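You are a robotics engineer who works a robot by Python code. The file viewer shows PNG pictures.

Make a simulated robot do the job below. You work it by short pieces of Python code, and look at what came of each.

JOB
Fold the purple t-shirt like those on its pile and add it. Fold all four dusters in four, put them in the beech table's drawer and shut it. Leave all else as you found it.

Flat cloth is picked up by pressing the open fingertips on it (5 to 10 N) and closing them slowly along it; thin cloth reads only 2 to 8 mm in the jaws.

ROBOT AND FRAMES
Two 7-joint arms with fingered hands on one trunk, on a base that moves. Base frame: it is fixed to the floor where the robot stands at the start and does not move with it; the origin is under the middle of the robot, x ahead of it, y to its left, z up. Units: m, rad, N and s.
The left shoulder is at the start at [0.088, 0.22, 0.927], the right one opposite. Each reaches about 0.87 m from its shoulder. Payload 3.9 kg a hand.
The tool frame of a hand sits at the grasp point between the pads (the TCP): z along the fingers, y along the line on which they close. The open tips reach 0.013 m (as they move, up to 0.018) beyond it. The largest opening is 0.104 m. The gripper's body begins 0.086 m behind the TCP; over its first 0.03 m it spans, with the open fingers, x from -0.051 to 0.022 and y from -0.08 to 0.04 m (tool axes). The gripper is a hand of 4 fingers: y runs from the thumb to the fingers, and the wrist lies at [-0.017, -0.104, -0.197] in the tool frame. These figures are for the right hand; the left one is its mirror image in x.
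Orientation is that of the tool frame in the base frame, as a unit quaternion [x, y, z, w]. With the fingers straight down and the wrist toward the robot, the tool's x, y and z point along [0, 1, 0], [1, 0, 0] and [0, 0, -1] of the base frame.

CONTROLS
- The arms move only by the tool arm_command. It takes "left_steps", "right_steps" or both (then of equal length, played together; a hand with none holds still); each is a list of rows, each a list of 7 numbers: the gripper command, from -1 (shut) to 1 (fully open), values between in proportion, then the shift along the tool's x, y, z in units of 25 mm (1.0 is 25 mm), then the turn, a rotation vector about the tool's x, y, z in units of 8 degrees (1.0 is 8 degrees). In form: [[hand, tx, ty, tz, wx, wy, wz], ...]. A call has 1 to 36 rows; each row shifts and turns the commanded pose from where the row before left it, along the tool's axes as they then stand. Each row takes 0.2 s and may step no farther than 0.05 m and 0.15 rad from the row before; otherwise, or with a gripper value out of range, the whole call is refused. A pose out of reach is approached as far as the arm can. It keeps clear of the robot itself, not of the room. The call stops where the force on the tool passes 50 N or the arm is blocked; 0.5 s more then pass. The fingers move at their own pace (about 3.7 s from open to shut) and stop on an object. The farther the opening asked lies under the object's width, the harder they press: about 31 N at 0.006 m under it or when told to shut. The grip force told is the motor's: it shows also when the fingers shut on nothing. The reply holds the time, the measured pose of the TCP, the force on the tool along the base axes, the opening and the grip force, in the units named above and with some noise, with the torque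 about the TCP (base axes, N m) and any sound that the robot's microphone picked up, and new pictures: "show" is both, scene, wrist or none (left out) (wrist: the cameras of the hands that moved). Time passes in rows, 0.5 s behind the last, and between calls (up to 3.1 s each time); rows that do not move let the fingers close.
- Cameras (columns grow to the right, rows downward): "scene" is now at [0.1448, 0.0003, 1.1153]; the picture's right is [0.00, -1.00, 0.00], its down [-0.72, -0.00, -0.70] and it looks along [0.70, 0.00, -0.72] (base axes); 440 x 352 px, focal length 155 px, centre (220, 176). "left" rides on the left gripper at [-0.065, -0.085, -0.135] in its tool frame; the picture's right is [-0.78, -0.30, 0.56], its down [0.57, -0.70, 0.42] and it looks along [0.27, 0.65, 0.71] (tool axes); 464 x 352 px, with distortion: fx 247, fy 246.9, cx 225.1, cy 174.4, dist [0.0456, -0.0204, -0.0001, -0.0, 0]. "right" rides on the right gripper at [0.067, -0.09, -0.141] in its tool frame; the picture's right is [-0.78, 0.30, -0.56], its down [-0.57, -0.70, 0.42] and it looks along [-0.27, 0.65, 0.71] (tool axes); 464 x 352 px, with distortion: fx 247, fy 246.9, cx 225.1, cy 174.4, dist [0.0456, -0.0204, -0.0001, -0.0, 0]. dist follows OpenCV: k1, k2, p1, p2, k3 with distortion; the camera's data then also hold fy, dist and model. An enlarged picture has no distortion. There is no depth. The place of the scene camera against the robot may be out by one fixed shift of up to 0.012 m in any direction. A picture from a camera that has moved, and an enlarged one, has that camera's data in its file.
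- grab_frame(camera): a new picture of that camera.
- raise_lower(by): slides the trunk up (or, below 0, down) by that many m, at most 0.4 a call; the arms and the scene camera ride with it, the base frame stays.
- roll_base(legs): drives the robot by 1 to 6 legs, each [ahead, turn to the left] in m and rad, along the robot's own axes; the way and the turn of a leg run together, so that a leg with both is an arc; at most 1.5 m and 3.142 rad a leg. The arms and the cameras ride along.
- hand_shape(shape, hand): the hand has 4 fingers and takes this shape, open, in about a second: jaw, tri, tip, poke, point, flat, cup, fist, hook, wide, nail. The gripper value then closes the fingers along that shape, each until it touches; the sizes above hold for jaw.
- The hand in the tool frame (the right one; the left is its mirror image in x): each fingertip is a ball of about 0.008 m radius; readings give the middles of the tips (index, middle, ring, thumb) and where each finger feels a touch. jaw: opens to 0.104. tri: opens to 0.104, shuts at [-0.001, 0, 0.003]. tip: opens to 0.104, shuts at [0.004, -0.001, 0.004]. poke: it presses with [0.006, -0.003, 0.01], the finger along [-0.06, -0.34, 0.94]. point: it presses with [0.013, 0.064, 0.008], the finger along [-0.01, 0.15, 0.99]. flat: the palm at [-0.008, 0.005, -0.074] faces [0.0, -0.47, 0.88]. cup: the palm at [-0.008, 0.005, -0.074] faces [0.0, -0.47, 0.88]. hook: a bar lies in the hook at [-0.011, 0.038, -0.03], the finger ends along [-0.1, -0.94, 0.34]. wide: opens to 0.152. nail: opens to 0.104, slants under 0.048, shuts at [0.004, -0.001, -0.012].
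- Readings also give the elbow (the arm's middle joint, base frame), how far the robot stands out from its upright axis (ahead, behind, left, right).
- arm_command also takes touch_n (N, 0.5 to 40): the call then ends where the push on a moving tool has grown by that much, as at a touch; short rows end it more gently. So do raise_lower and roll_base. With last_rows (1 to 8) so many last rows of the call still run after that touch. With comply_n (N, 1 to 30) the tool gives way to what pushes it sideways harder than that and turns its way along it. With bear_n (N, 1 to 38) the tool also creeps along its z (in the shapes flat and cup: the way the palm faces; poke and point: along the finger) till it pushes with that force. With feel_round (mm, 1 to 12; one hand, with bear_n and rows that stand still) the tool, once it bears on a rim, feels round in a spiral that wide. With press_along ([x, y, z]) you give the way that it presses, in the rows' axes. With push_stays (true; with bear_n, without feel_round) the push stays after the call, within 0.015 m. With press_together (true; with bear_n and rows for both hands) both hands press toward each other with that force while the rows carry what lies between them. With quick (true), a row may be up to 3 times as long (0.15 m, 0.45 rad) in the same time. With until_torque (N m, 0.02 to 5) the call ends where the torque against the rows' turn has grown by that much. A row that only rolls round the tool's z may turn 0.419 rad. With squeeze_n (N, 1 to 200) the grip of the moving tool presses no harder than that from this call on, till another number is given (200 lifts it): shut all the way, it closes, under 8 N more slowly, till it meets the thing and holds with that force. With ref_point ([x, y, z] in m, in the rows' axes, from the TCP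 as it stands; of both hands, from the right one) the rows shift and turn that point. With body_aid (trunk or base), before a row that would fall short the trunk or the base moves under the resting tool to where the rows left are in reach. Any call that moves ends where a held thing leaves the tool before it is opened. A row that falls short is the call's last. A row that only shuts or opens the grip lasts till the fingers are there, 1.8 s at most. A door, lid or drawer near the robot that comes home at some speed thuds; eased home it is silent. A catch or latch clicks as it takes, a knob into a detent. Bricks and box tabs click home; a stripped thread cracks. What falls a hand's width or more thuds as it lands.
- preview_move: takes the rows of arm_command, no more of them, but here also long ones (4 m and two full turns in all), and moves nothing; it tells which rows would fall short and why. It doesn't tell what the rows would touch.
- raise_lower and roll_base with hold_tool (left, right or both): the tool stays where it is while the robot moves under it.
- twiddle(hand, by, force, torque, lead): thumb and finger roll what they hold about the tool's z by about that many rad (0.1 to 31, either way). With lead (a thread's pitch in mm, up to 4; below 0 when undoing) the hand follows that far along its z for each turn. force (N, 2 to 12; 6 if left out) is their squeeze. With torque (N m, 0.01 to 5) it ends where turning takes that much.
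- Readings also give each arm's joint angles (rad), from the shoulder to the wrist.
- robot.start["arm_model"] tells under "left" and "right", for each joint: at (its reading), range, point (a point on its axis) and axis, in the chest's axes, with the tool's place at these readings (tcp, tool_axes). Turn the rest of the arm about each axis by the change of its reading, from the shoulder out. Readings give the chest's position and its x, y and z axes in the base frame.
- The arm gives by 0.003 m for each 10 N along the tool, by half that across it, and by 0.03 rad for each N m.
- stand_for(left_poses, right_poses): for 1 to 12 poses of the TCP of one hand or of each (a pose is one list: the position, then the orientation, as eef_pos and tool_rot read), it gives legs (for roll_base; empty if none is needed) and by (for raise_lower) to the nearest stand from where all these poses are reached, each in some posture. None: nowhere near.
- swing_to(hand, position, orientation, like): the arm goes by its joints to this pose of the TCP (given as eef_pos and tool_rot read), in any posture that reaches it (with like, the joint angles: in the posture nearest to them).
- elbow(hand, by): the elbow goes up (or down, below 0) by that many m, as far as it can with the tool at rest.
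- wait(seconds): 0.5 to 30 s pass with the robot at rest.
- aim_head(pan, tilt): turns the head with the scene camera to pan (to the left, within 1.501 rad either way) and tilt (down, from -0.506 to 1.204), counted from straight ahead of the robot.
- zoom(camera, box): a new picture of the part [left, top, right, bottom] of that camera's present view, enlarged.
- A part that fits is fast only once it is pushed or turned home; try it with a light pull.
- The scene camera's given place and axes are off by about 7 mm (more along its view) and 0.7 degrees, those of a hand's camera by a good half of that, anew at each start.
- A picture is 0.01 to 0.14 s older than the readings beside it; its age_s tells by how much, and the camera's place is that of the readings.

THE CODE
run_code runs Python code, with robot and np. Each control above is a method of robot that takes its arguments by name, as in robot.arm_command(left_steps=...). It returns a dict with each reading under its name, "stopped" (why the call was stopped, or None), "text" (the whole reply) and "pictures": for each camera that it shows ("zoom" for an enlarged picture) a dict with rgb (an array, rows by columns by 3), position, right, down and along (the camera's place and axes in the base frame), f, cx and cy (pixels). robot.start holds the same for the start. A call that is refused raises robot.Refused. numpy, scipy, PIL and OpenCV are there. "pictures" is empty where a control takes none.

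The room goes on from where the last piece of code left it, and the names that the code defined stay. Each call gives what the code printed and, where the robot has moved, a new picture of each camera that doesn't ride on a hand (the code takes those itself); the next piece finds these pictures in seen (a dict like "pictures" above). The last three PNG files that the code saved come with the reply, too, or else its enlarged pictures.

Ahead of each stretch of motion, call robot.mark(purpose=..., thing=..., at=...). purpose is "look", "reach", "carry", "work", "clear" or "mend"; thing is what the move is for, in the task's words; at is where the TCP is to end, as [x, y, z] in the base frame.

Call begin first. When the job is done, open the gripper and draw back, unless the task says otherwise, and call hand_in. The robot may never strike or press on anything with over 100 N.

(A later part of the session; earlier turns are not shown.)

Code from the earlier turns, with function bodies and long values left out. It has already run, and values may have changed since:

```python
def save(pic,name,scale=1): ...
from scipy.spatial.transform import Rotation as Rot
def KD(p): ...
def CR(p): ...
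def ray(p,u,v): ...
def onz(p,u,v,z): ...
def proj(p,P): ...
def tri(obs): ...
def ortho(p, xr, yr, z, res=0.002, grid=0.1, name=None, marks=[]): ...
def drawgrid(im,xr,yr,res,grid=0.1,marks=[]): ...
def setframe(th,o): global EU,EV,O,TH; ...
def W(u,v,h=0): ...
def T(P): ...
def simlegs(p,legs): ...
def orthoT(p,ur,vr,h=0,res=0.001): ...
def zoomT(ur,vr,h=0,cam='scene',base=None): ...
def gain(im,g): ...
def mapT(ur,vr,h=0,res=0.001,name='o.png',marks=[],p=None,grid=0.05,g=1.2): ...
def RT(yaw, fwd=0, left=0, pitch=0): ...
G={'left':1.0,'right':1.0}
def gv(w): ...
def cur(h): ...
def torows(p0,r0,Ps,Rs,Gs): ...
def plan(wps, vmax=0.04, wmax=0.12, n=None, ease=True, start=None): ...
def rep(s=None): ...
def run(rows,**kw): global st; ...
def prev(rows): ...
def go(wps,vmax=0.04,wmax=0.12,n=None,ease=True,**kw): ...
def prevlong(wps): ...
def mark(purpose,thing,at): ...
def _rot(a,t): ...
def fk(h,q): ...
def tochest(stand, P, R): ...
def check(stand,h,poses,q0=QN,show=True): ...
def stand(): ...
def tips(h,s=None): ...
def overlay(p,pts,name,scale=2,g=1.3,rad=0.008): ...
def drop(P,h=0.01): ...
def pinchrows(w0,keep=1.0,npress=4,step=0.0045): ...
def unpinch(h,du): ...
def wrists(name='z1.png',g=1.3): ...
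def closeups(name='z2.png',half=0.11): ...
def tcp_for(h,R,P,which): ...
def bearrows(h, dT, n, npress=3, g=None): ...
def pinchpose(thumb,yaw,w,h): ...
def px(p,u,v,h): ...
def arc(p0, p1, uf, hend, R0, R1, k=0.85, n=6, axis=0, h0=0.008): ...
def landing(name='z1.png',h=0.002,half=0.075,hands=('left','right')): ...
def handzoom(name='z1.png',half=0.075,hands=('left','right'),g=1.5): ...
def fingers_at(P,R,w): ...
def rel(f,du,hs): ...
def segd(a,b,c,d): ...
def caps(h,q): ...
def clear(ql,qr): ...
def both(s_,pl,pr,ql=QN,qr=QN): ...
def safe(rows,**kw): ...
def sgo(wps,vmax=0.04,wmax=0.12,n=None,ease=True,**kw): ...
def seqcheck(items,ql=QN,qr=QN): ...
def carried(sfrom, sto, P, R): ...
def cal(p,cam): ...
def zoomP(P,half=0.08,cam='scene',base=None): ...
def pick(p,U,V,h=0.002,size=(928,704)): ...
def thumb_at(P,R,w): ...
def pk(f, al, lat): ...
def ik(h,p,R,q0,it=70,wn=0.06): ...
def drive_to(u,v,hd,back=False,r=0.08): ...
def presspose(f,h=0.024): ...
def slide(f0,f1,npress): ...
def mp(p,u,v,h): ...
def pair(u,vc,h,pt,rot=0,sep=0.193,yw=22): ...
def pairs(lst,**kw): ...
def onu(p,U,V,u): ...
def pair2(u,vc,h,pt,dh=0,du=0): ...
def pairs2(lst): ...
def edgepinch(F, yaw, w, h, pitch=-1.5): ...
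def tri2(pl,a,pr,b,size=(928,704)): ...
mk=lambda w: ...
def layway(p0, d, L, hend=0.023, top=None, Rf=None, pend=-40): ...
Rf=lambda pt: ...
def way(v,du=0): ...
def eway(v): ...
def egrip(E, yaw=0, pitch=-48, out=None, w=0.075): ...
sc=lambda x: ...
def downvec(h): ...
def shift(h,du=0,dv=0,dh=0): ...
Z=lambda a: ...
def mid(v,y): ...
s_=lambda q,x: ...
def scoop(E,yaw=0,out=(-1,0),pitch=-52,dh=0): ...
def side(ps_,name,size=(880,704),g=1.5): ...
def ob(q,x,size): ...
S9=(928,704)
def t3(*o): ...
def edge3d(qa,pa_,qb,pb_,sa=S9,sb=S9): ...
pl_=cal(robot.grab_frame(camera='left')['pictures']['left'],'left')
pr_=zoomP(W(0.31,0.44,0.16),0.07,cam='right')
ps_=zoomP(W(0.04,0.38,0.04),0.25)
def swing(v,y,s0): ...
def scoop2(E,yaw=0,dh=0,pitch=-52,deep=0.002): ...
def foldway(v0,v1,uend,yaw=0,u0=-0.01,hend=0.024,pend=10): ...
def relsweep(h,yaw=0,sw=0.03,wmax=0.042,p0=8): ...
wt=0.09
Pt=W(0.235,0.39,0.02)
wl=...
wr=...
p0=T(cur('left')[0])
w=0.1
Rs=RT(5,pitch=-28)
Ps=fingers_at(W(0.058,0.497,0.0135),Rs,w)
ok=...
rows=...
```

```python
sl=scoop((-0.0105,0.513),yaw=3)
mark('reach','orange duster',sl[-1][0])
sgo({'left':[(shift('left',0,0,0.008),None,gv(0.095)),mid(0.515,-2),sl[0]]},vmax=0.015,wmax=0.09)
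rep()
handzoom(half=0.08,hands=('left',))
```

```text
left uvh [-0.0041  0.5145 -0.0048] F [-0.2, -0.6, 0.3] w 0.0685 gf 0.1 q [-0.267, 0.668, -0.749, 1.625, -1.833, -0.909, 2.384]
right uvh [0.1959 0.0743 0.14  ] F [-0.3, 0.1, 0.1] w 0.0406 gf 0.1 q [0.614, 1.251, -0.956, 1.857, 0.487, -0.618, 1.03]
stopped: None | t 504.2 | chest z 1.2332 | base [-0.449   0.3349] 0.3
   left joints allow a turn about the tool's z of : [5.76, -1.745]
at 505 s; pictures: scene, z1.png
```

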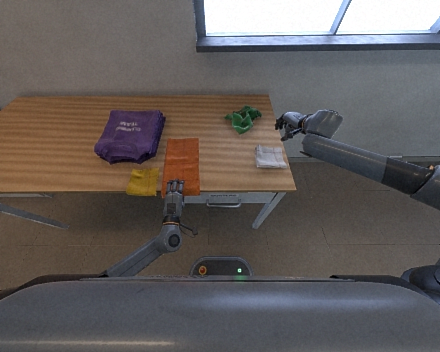

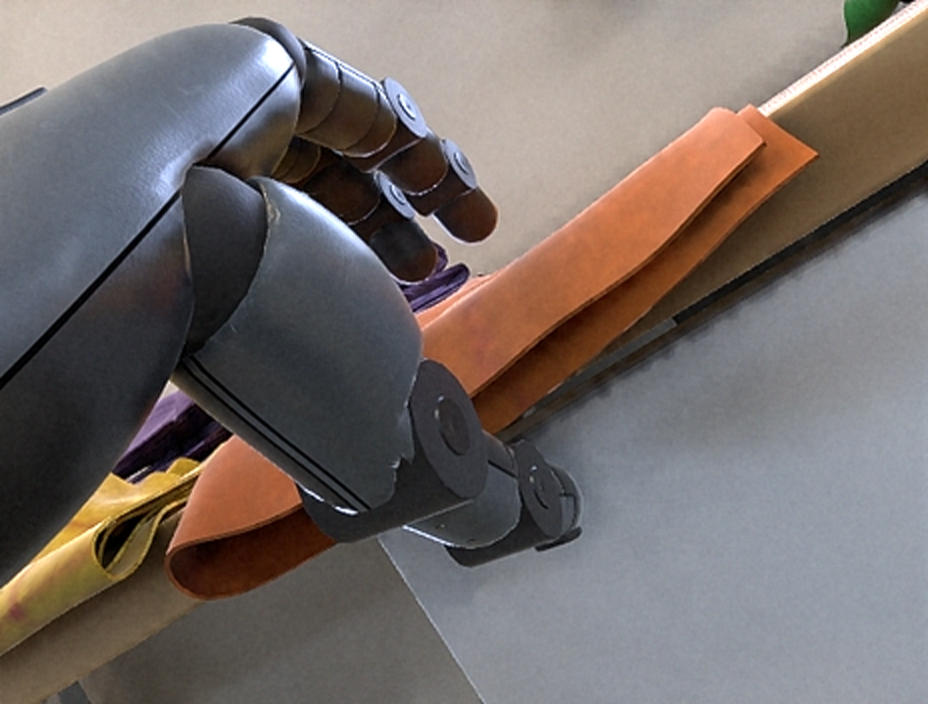

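```python
rows=plan({'left':scoop2((-0.0100,0.513),3,deep=0.003)},n=15,ease=False)
rows['left']+=[[-1,0,0,0,0,0,0]]*2
safe(rows,squeeze_n=13)
rep()
handzoom(half=0.08,hands=('left',))
p=mapT((-0.08,0.42),(0.25,0.75),name='o.png',res=0.0006)
```

```text
left uvh [-0.0085  0.5137  0.0232] F [-0.2, -0.5, 0.2] w 0.0 gf 12.8 q [-0.346, 0.682, -0.695, 1.799, -1.679, -0.81, 2.185]
right uvh [0.1958 0.0743 0.14  ] F [-0.4, 0.1, 0.0] w 0.0406 gf 0.1 q [0.614, 1.251, -0.956, 1.857, 0.487, -0.618, 1.03]
stopped: None | t 508.4 | chest z 1.2332 | base [-0.449   0.3349] 0.3
   right_mean force : [-0.41, 0.08, 0.06]
   left joints allow a turn about the tool's z of : [5.934, -1.571]
   left_mean force : [-0.28, -0.47, 0.26]
at 509 s; pictures: scene, z1.png, o.png
```

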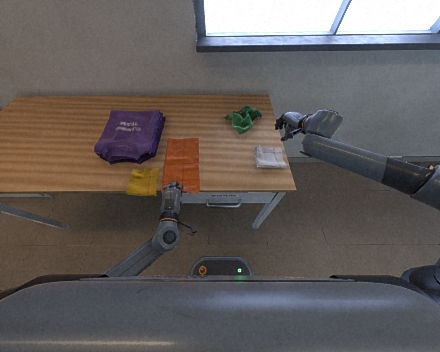

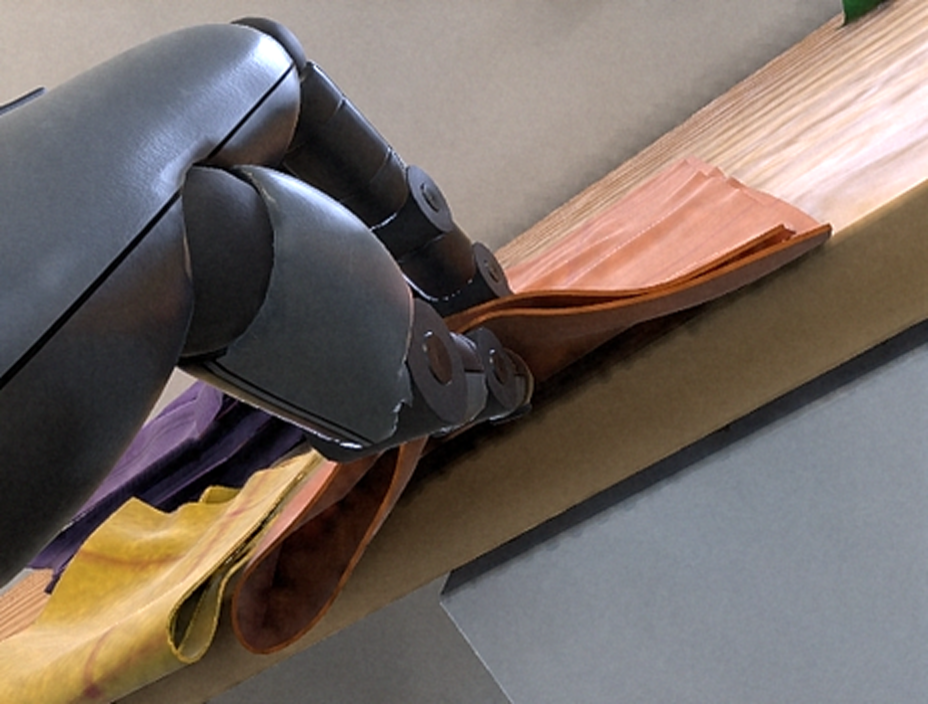

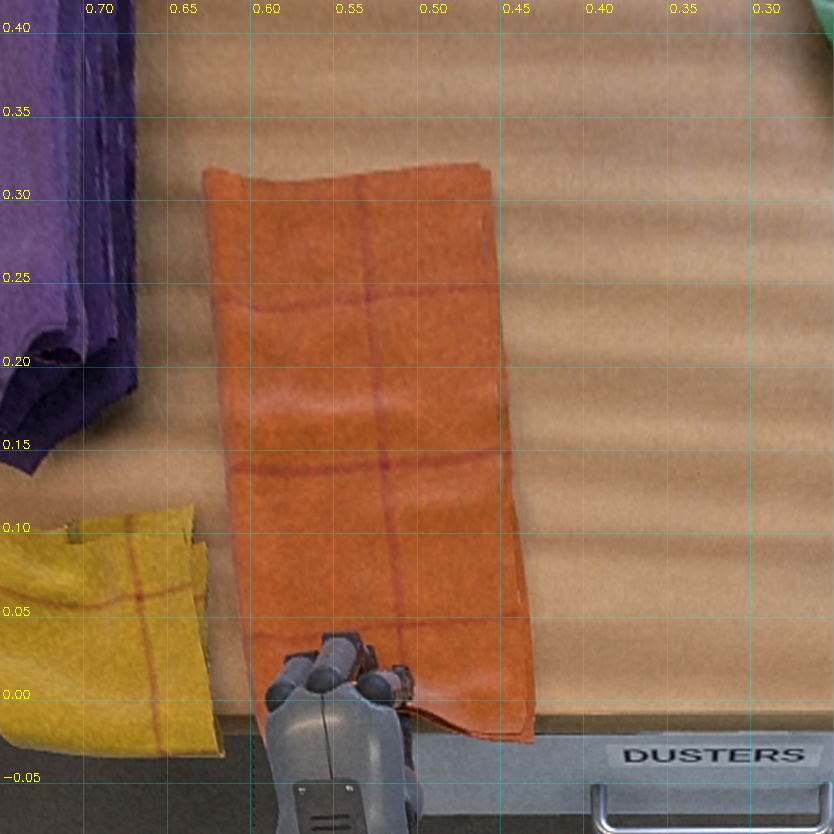

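```python
wl=foldway(0.5137,0.538,0.272,0,u0=-0.0085,hend=0.027,pend=8)
wl=[(P,Z(4.5)*R,g) for P,R,g in wl]
mark('work','orange duster',wl[-1][0])
sgo({'left':wl},vmax=0.02,squeeze_n=13)
rep()
handzoom(half=0.13,hands=('left',))
p=mapT((0.05,0.42),(0.25,0.75),name='o.png',res=0.0006)
```

```text
left uvh [0.2717 0.5365 0.0254] F [-0.6, 0.2, 0.2] w 0.0 gf 12.9 q [0.803, 0.384, -0.62, 0.967, 0.476, -1.075, 0.597]
right uvh [0.196  0.0742 0.1398] F [-0.3, -0.1, 0.2] w 0.0406 gf 0.0 q [0.614, 1.25, -0.956, 1.857, 0.483, -0.616, 1.03]
stopped: None | t 513.6 | chest z 1.2339 | base [-0.449   0.3349] 0.3
   left joints allow a turn about the tool's z of : [0.698, -0.873]
at 514 s; pictures: scene, z1.png, o.png
```

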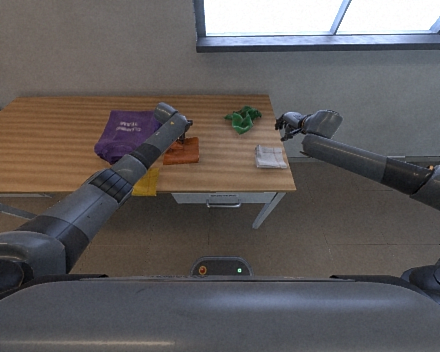

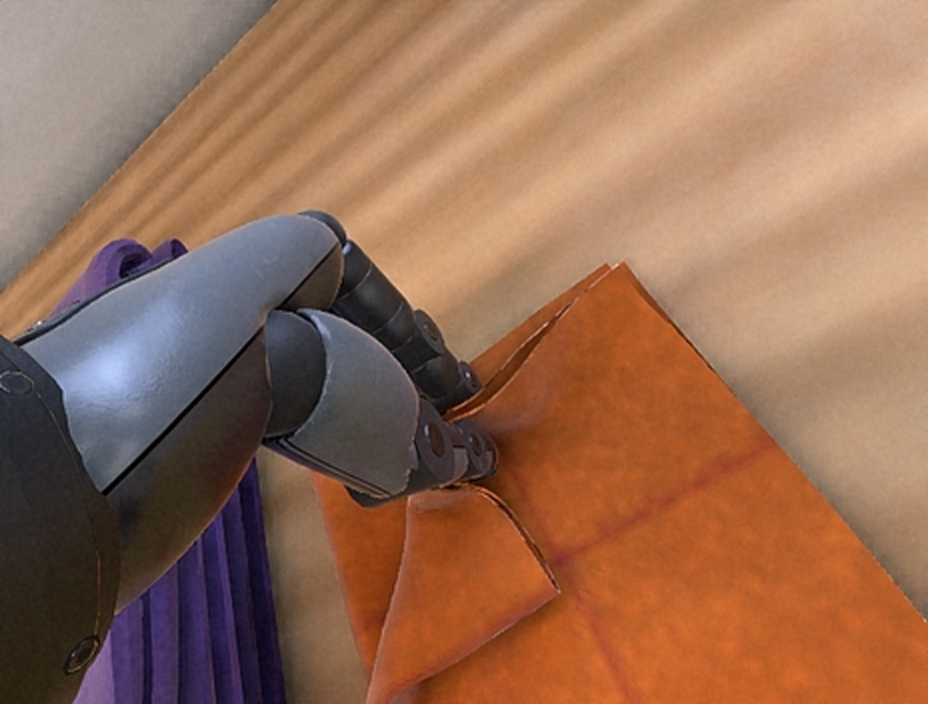

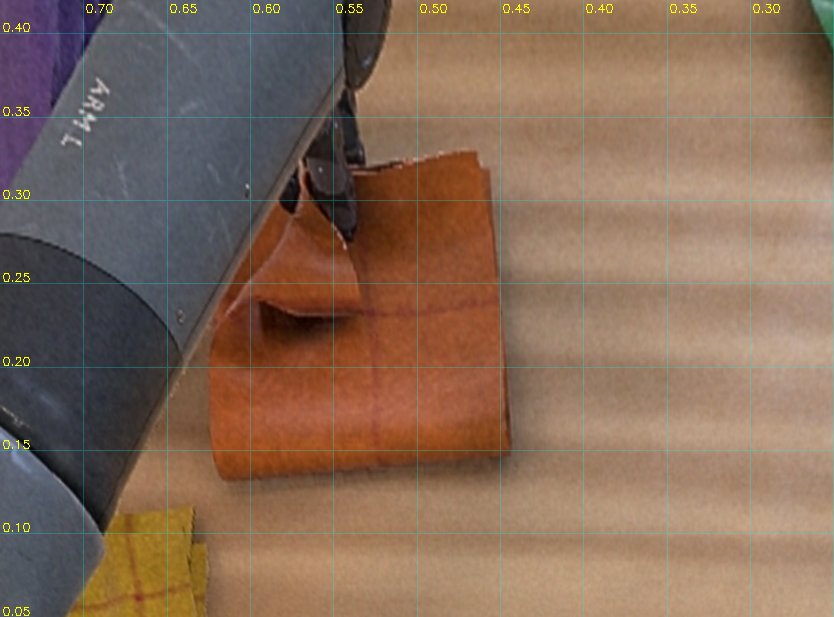

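```python
th=T(tips('left')[3]); print(th)
mark('work','orange duster',W(0.32,0.59,0.04))
wl=[]
for du,dv,dh,y,pt,w in [(0,0,0.001,4,8,0.018),(0.003,0.02,0.002,-5,0,0.034),(0.015,0.045,0.004,-8,-8,0.04),(0.03,0.062,0.012,-8,-12,0.04),(0.015,0.045,0.075,-5,-12,0.045)]:
    R=RT(y,pitch=pt); wl.append((thumb_at(W(th[0]+du,th[1]+dv,th[2]+dh),R,w),R,gv(w)))
sgo({'left':wl},vmax=0.013)
rep()
handzoom(half=0.15,hands=('left',))
p=mapT((0.05,0.42),(0.25,0.75),name='o.png',res=0.0006)
```

```text
[0.2597 0.536  0.0225]
left uvh [0.3042 0.5786 0.1063] F [-0.1, 0.1, 0.2] w 0.0438 gf 0.1 q [0.661, 0.574, -0.536, 1.276, 0.44, -0.833, 0.489]
right uvh [0.1959 0.0742 0.14  ] F [-0.4, 0.0, 0.2] w 0.0406 gf 0.1 q [0.616, 1.251, -0.956, 1.859, 0.487, -0.618, 1.03]
stopped: None | t 517.2 | chest z 1.233 | base [-0.449   0.3349] 0.3
   left joints allow a turn about the tool's z of : [1.047, -1.571]
at 517 s; pictures: scene, z1.png, o.png
```

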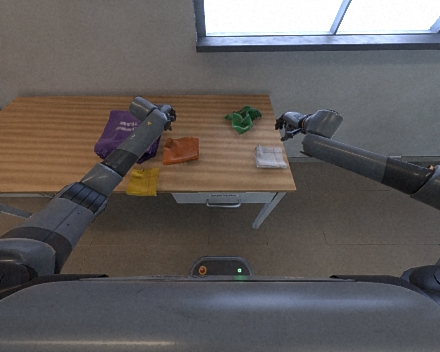

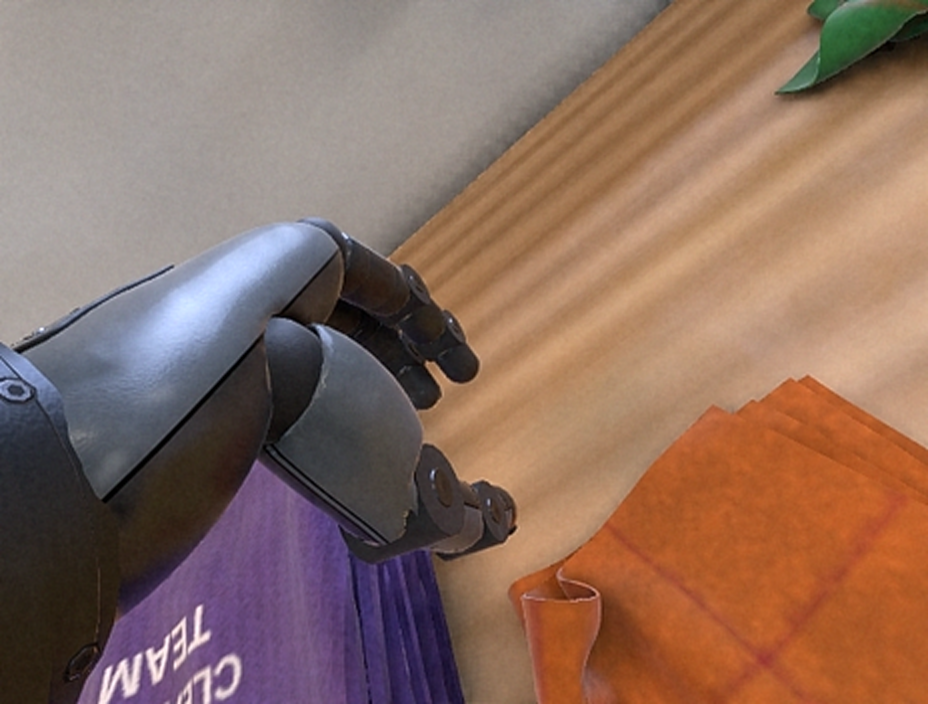

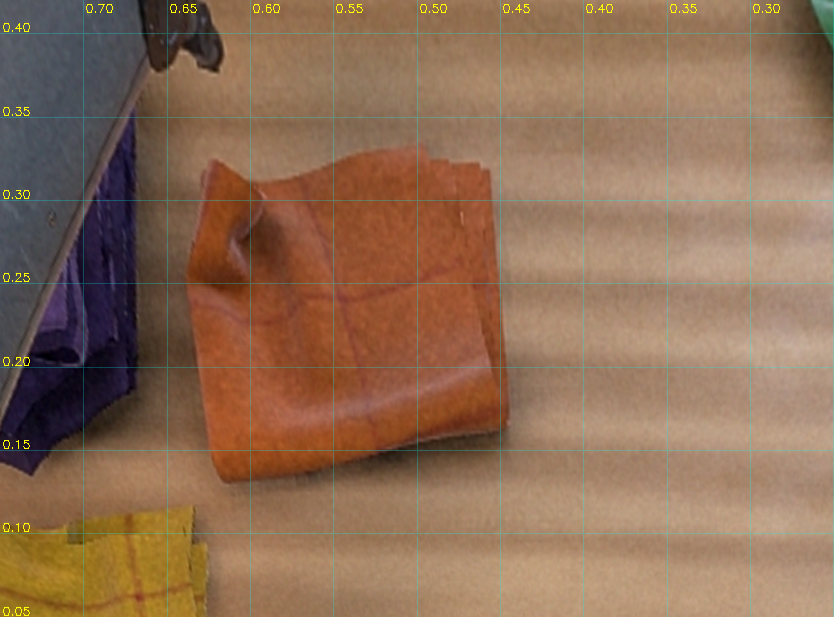

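```python
C0=W(0.27,0.59,0.02)
ps_=zoomP(C0,0.07); pl_=cal(robot.grab_frame(camera='left')['pictures']['left'],'left'); pr_=zoomP(C0,0.09,cam='right')
side([ps_,pr_],'z1.png',size=S9,g=1.7); side([pl_],'z2.png',size=S9,g=1.5)
```

```text
Traceback (most recent call last):
  File "code165", line 2, in <module>
    ps_=zoomP(C0,0.07); pl_=cal(robot.grab_frame(camera='left')['pictures']['left'],'left'); pr_=zoomP(C0,0.09,cam='right')
                                                                                                 ~~~~~^^^^^^^^^^^^^^^^^^^^^
  File "code46", line 9, in zoomP
    def zoomP(P,half=0.08,cam='scene',base=None): return cal(_zoomP(P,half,cam,base),cam)
                                                             ~~~~~~^^^^^^^^^^^^^^^^^
  File "code14", line 14, in zoomP
    return robot.zoom(camera=cam,box=[int(max(0,uv[0]-r_*1.25)),int(max(0,uv[1]-r_)),int(min(Ww,uv[0]+r_*1.25)),int(min(Hh,uv[1]+r_))])['pictures']['zoom']
           ~~~~~~~~~~^^^^^^^^^^^^^^^^^^^^^^^^^^^^^^^^^^^^^^^^^^^^^^^^^^^^^^^^^^^^^^^^^^^^^^^^^^^^^^^^^^^^^^^^^^^^^^^^^^^^^^^^^^^^^^^^^^
Refused: -9885 is not a number from 0 to 464
at 517 s; pictures: 944_zoom.png
```

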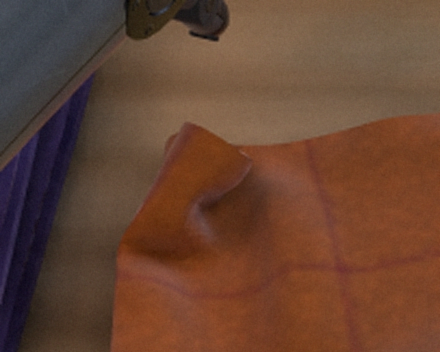

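```python
pl_=cal(robot.zoom(camera='left',box=[215,250,349,352])['pictures']['zoom'],'left')
side([ps_,pl_],'z1.png',size=S9,g=1.7)
```

```text
at 517 s; pictures: z1.png
```

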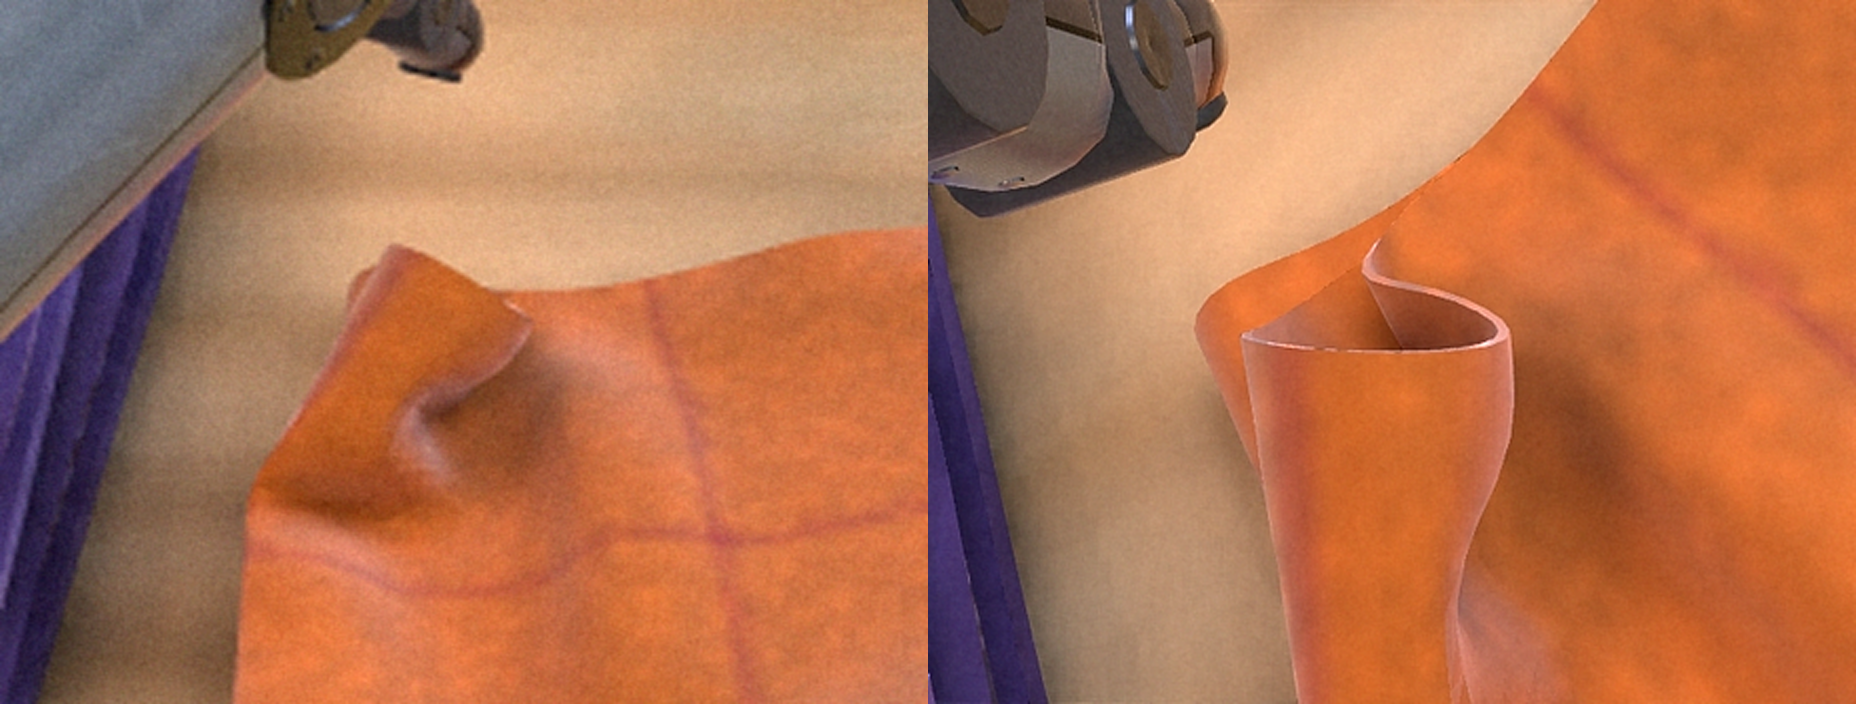

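```python
mark('reach','orange duster',W(0.235,0.572,0.02))
st=robot.roll_base(legs=[[0.15,0.0]])
w=0.06; Rp=RT(-76,pitch=-1.5)
Pp=thumb_at(W(0.215,0.607,0.03),Rp,w); print(T(Pp))
sgo({'left':[(W(0.32,0.57,0.11),RT(-40,pitch=-6),gv(0.055)),(Pp+np.array([0,0,0.04]),Rp,gv(w)),(Pp,Rp,gv(w))]},vmax=0.035)
rep(); print([T(x) for x in tips('left')])
ps=landing('z1.png',h=0.012,half=0.11,hands=('left',))
p=mapT((0.05,0.42),(0.35,0.75),name='o.png',res=0.0006)
```

```text
[0.2242 0.5702 0.033 ]
left uvh [0.223  0.5701 0.0333] F [-0.4, 0.3, 0.4] w 0.0592 gf 0.0 q [0.351, 0.963, -0.508, 1.737, 1.529, -1.119, -0.925]
right uvh [0.347  0.0737 0.1397] F [-0.2, -0.1, 0.3] w 0.0406 gf 0.0 q [0.614, 1.251, -0.956, 1.859, 0.487, -0.618, 1.03]
stopped: None | t 522.2 | chest z 1.233 | base [-0.3049  0.3405] -0.2
   left joints allow a turn about the tool's z of : [2.618, -3.142]
[array([0.223 , 0.5315, 0.0304]), array([0.2432, 0.5365, 0.0305]), array([0.2634, 0.5419, 0.0344]), array([0.2136, 0.6064, 0.0298])]
at 522 s; pictures: scene, z1.png, o.png
```

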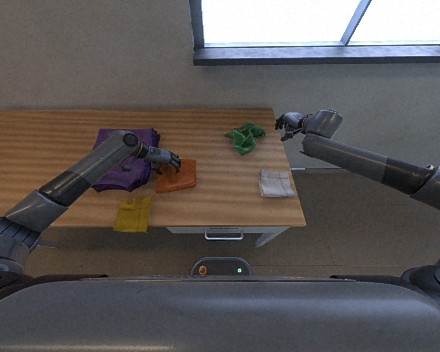

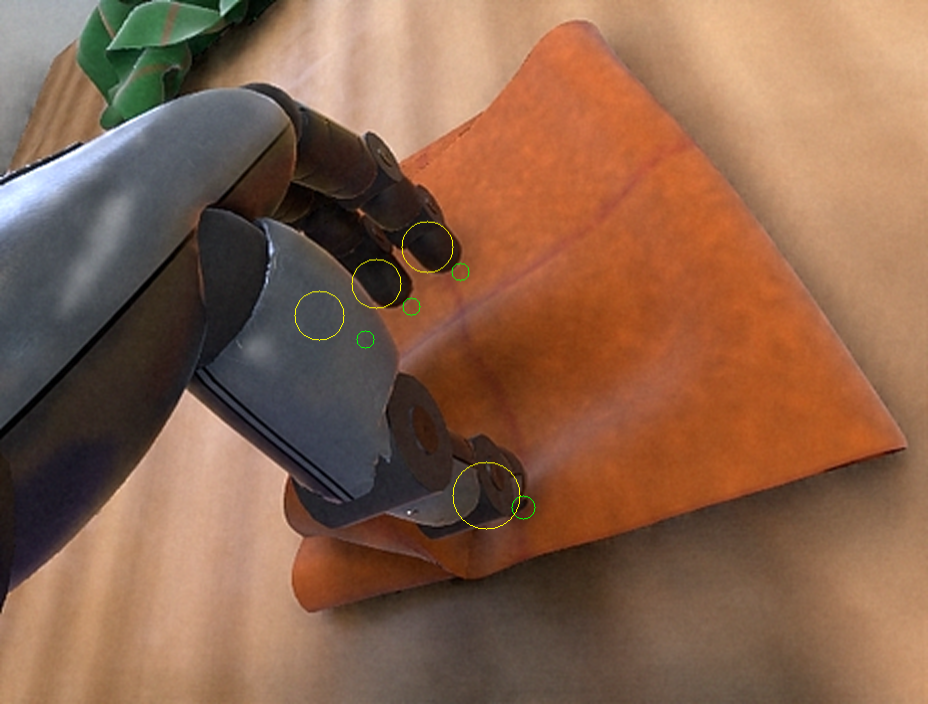

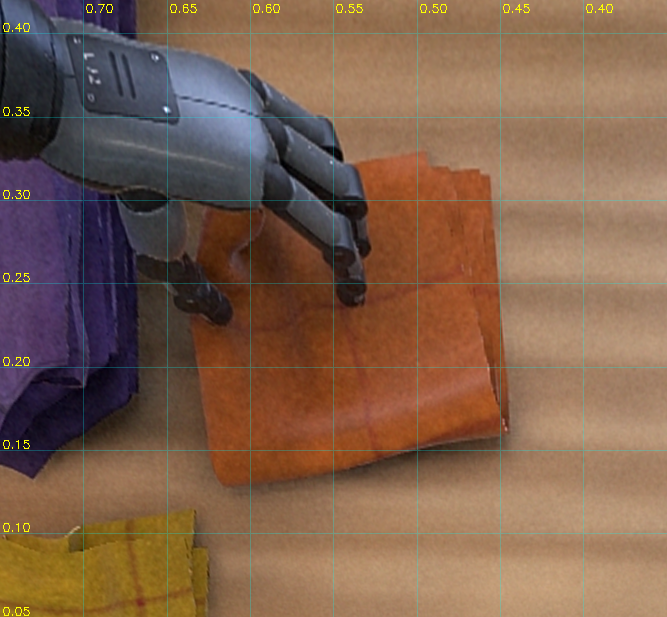

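```python
Ra=RT(-48.5,pitch=-1.5); Rb=RT(-60,pitch=-1.5)
sgo({'left':[(thumb_at(W(0.214,0.606,0.028),RT(-55,pitch=-1.5),0.064),RT(-55,pitch=-1.5),gv(0.064)),(thumb_at(W(0.214,0.606,0.017),Ra,0.0655),Ra,gv(0.0655))]},vmax=0.01)
mark('work','orange duster',thumb_at(W(0.214,0.606,0.014),Rb,0.086))
h0=T(cur('left')[0])[2]
Pe=thumb_at(W(0.214,0.606,0.017),Rb,0.086); Pe[2]=cur('left')[0][2]
rows=plan({'left':[(Pe,Rb,gv(0.086))]},n=6,ease=False); rows={'left':[[G['left'],0,0,0,0,0,0]]*4+rows['left']}
safe(rows,bear_n=3)
rep(); print([T(x) for x in tips('left')])
handzoom(half=0.12,hands=('left',))
p=mapT((0.05,0.42),(0.35,0.75),name='o.png',res=0.0006)
```

```text
left uvh [0.24   0.5618 0.016 ] F [-0.4, 1.3, 4.3] w 0.088 gf 13.5 q [0.307, 0.929, -0.546, 1.766, 1.306, -0.944, -0.604]
right uvh [0.3467 0.0737 0.1399] F [-0.2, 0.1, 0.4] w 0.0406 gf 0.0 q [0.614, 1.251, -0.956, 1.857, 0.487, -0.618, 1.03]
stopped: None | t 526.9 | chest z 1.233 | base [-0.3049  0.3405] -0.2
   left joints allow a turn about the tool's z of : [2.793, -2.967]
[array([0.2549, 0.5147, 0.0129]), array([0.2767, 0.5217, 0.0133]), array([0.2939, 0.5368, 0.0173]), array([0.2127, 0.6075, 0.0118])]
at 527 s; pictures: scene, z1.png, o.png
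```

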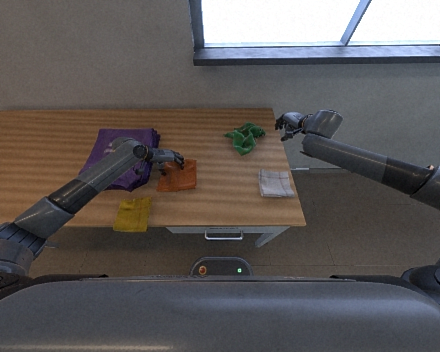

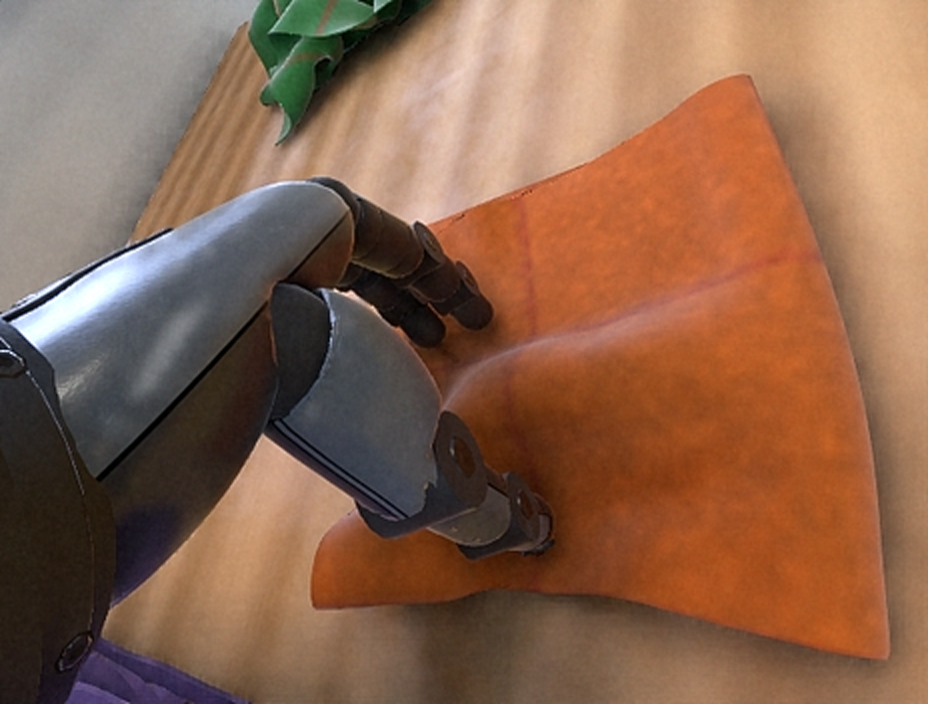

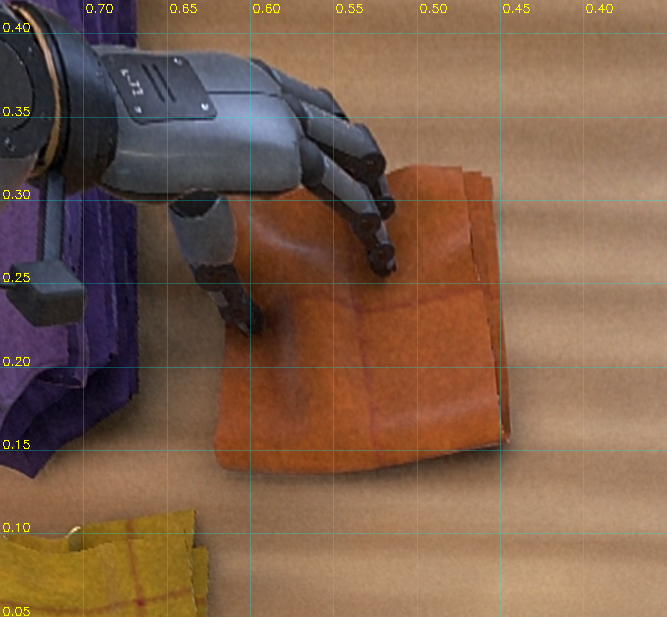

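```python
rep()
mapT((-0.08,0.75),(-0.05,1.0),0.0,0.001,'m.png') if False else None
```

```text
left uvh [0.24   0.5618 0.016 ] F [-0.4, 1.3, 4.3] w 0.088 gf 13.5 q [0.307, 0.929, -0.546, 1.766, 1.306, -0.944, -0.604]
right uvh [0.3467 0.0737 0.1399] F [-0.2, 0.1, 0.4] w 0.0406 gf 0.0 q [0.614, 1.251, -0.956, 1.857, 0.487, -0.618, 1.03]
stopped: None | t 526.9 | chest z 1.233 | base [-0.3049  0.3405] -0.2
   left joints allow a turn about the tool's z of : [2.793, -2.967]
at 527 s; pictures: none, as the robot has not moved
```

```python
mapT((-0.08,0.76),(-0.05,1.0),0.0,0.001,'m.png')
```

```text
at 527 s; pictures: m.png
```

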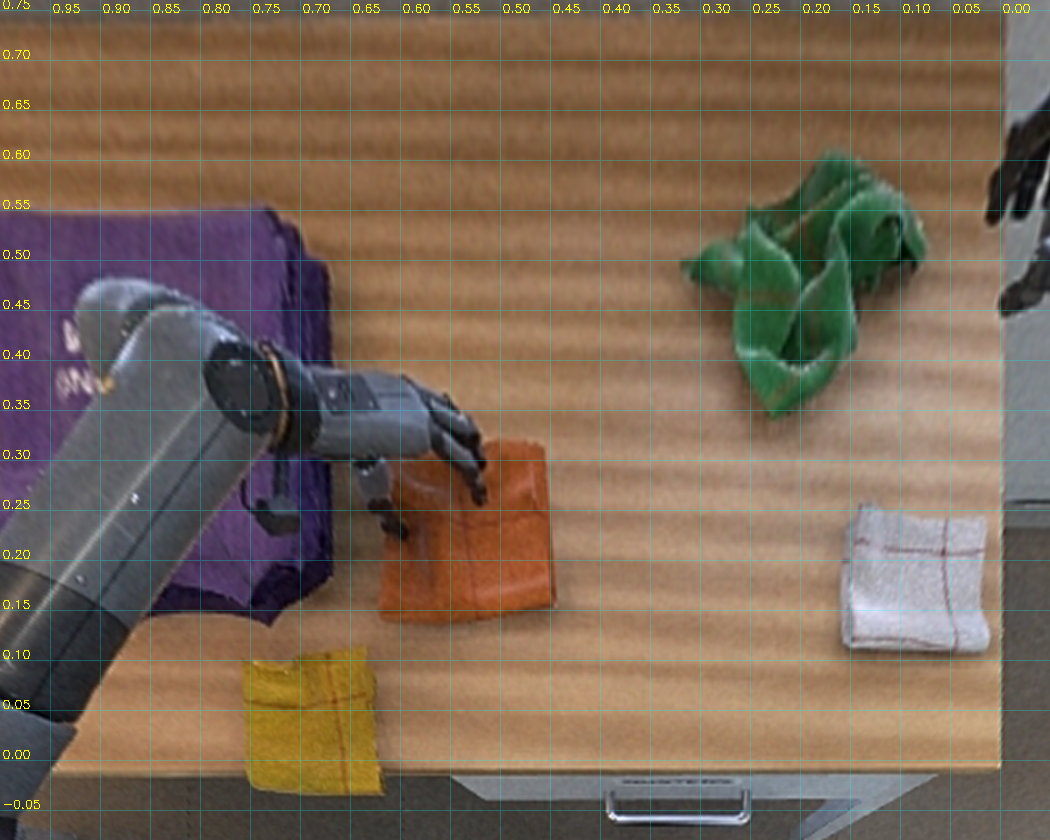

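```python
qa=zoomP(W(0.23,0.53,0.01),0.13); qb=zoomP(W(0.45,0.2,0.03),0.17)
side([qa,qb],'z1.png')
qc=zoomP(W(0.23,0.53,0.01),0.12,cam='left')
try:
    qd=zoomP(W(0.45,0.2,0.03),0.15,cam='right')
    side([qc,qd],'z2.png',S9)
except Exception as e:
    print(e); side([qc],'z2.png',S9)
```

```text
at 527 s; pictures: z1.png, z2.png
```

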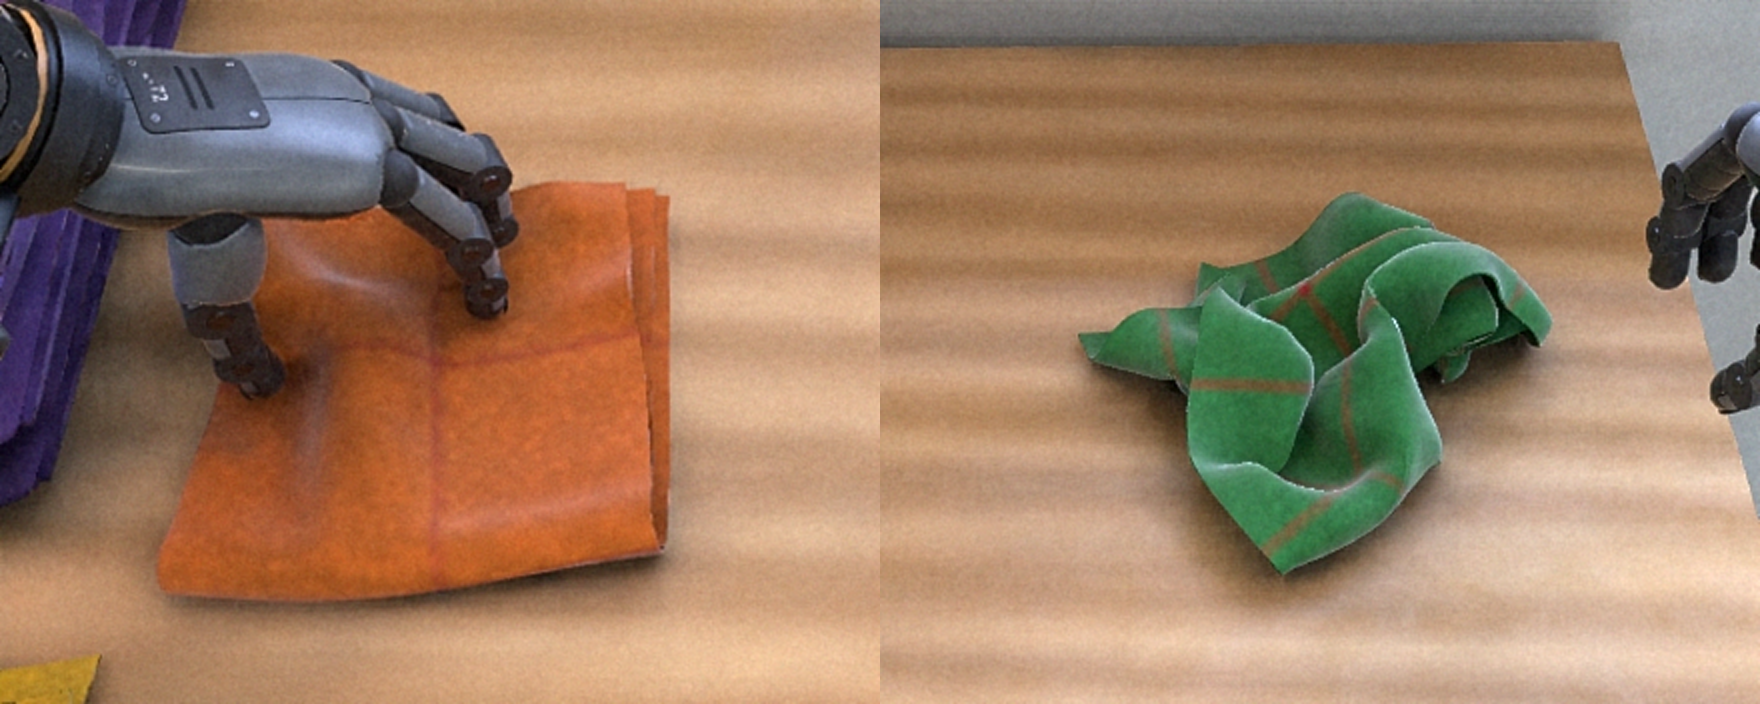

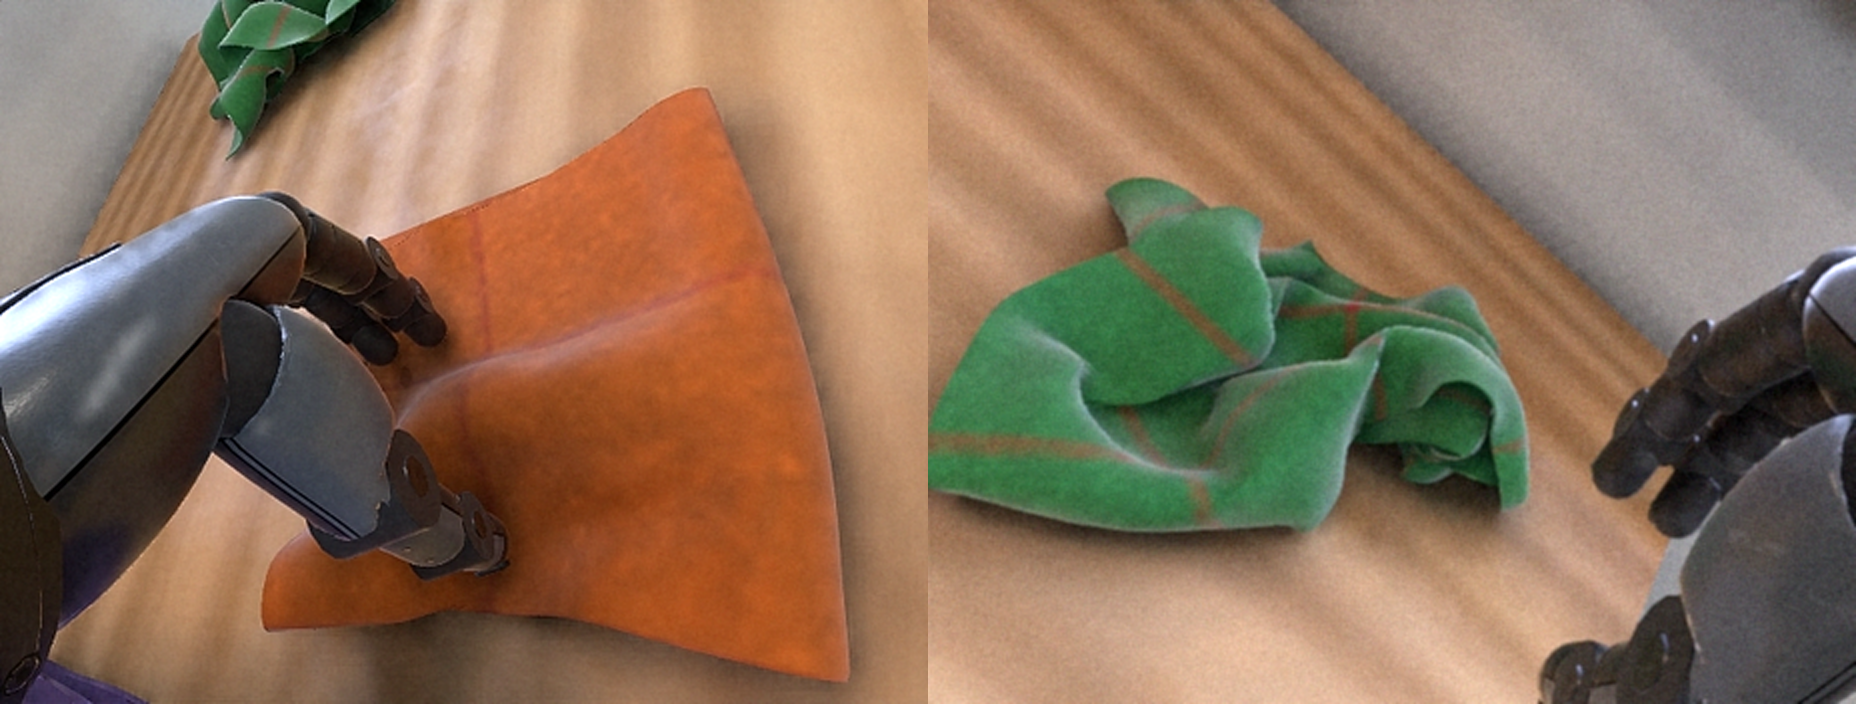

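```python
p,R=cur('left')
def slide_rows(h,dT,n,dyaw=0,g=None,npress=3,g1=None):
    p,R=cur(h); g=G[h] if g is None else g
    P1=p+(W(dT[0],dT[1])-W(0,0)); R1=Rot.from_euler('z',dyaw,degrees=True)*R
    r=plan({h:[(P1,R1,g if g1 is None else g1)]},n=n,ease=True,start={h:(p,R,g)})[h]
    return [[g,0,0,0,0,0,0]]*npress+r
for du in (0.17,0.19):
    rows=slide_rows('left',(du,0.0),14)
    print(du,prev({'left':rows})[:500])
print(G)
```

```text
0.17 every row is in reach
left fingertips at the last pose, as now bent (base frame): [[0.981, 0.155, 0.815], [1.003, 0.159, 0.816], [1.021, 0.172, 0.82], [0.956, 0.235, 0.813]]
0.19 left hand would fall short: row 16, 17 (row 16: the arm is stretched; short by 0.009 m and 0.0 rad; the last pose is in reach with the trunk moved by -0.05 m; with body_aid the robot looks for a place from which the rows are in reach)
left fingertips at the last pose, as now bent (base frame): [[1.0, 0.153, 0.814], [1.023, 0.157, 0.815], [1.041, 0.17, 0.819], [0.975, 0.233, 0.813]]
{'left': 0.6538461538461537, 'right': -0.23076923076923073}
at 527 s; pictures: scene
```

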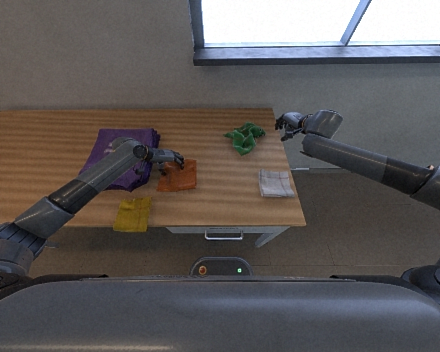

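```python
mark('work','orange duster',W(0.415,0.563,0.016))
rows=slide_rows('left',(0.175,0.002),15,g1=gv(0.093),npress=3)
safe({'left':rows},bear_n=4,press_along=downvec('left'))
rep()
qa=zoomP(W(0.40,0.53,0.01),0.13); qc=zoomP(W(0.40,0.53,0.01),0.12,cam='left')
side([qa,qc],'z1.png')
mapT((-0.08,0.76),(-0.05,1.0),0.0,0.001,'m.png')
```

```text
left uvh [0.4137 0.5631 0.0149] F [-1.2, 0.2, 2.8] w 0.088 gf 0.1 q [1.068, 0.414, -0.581, 0.379, 1.52, -1.065, -1.243]
right uvh [0.3461 0.0738 0.1402] F [-0.3, 0.2, 0.2] w 0.0406 gf 0.2 q [0.614, 1.251, -0.956, 1.859, 0.487, -0.618, 1.03]
stopped: None | t 531.6 | chest z 1.2329 | base [-0.3049  0.3405] -0.2
   left joints allow a turn about the tool's z of : [0.0, -2.269]
at 532 s; pictures: scene, z1.png, m.png
```

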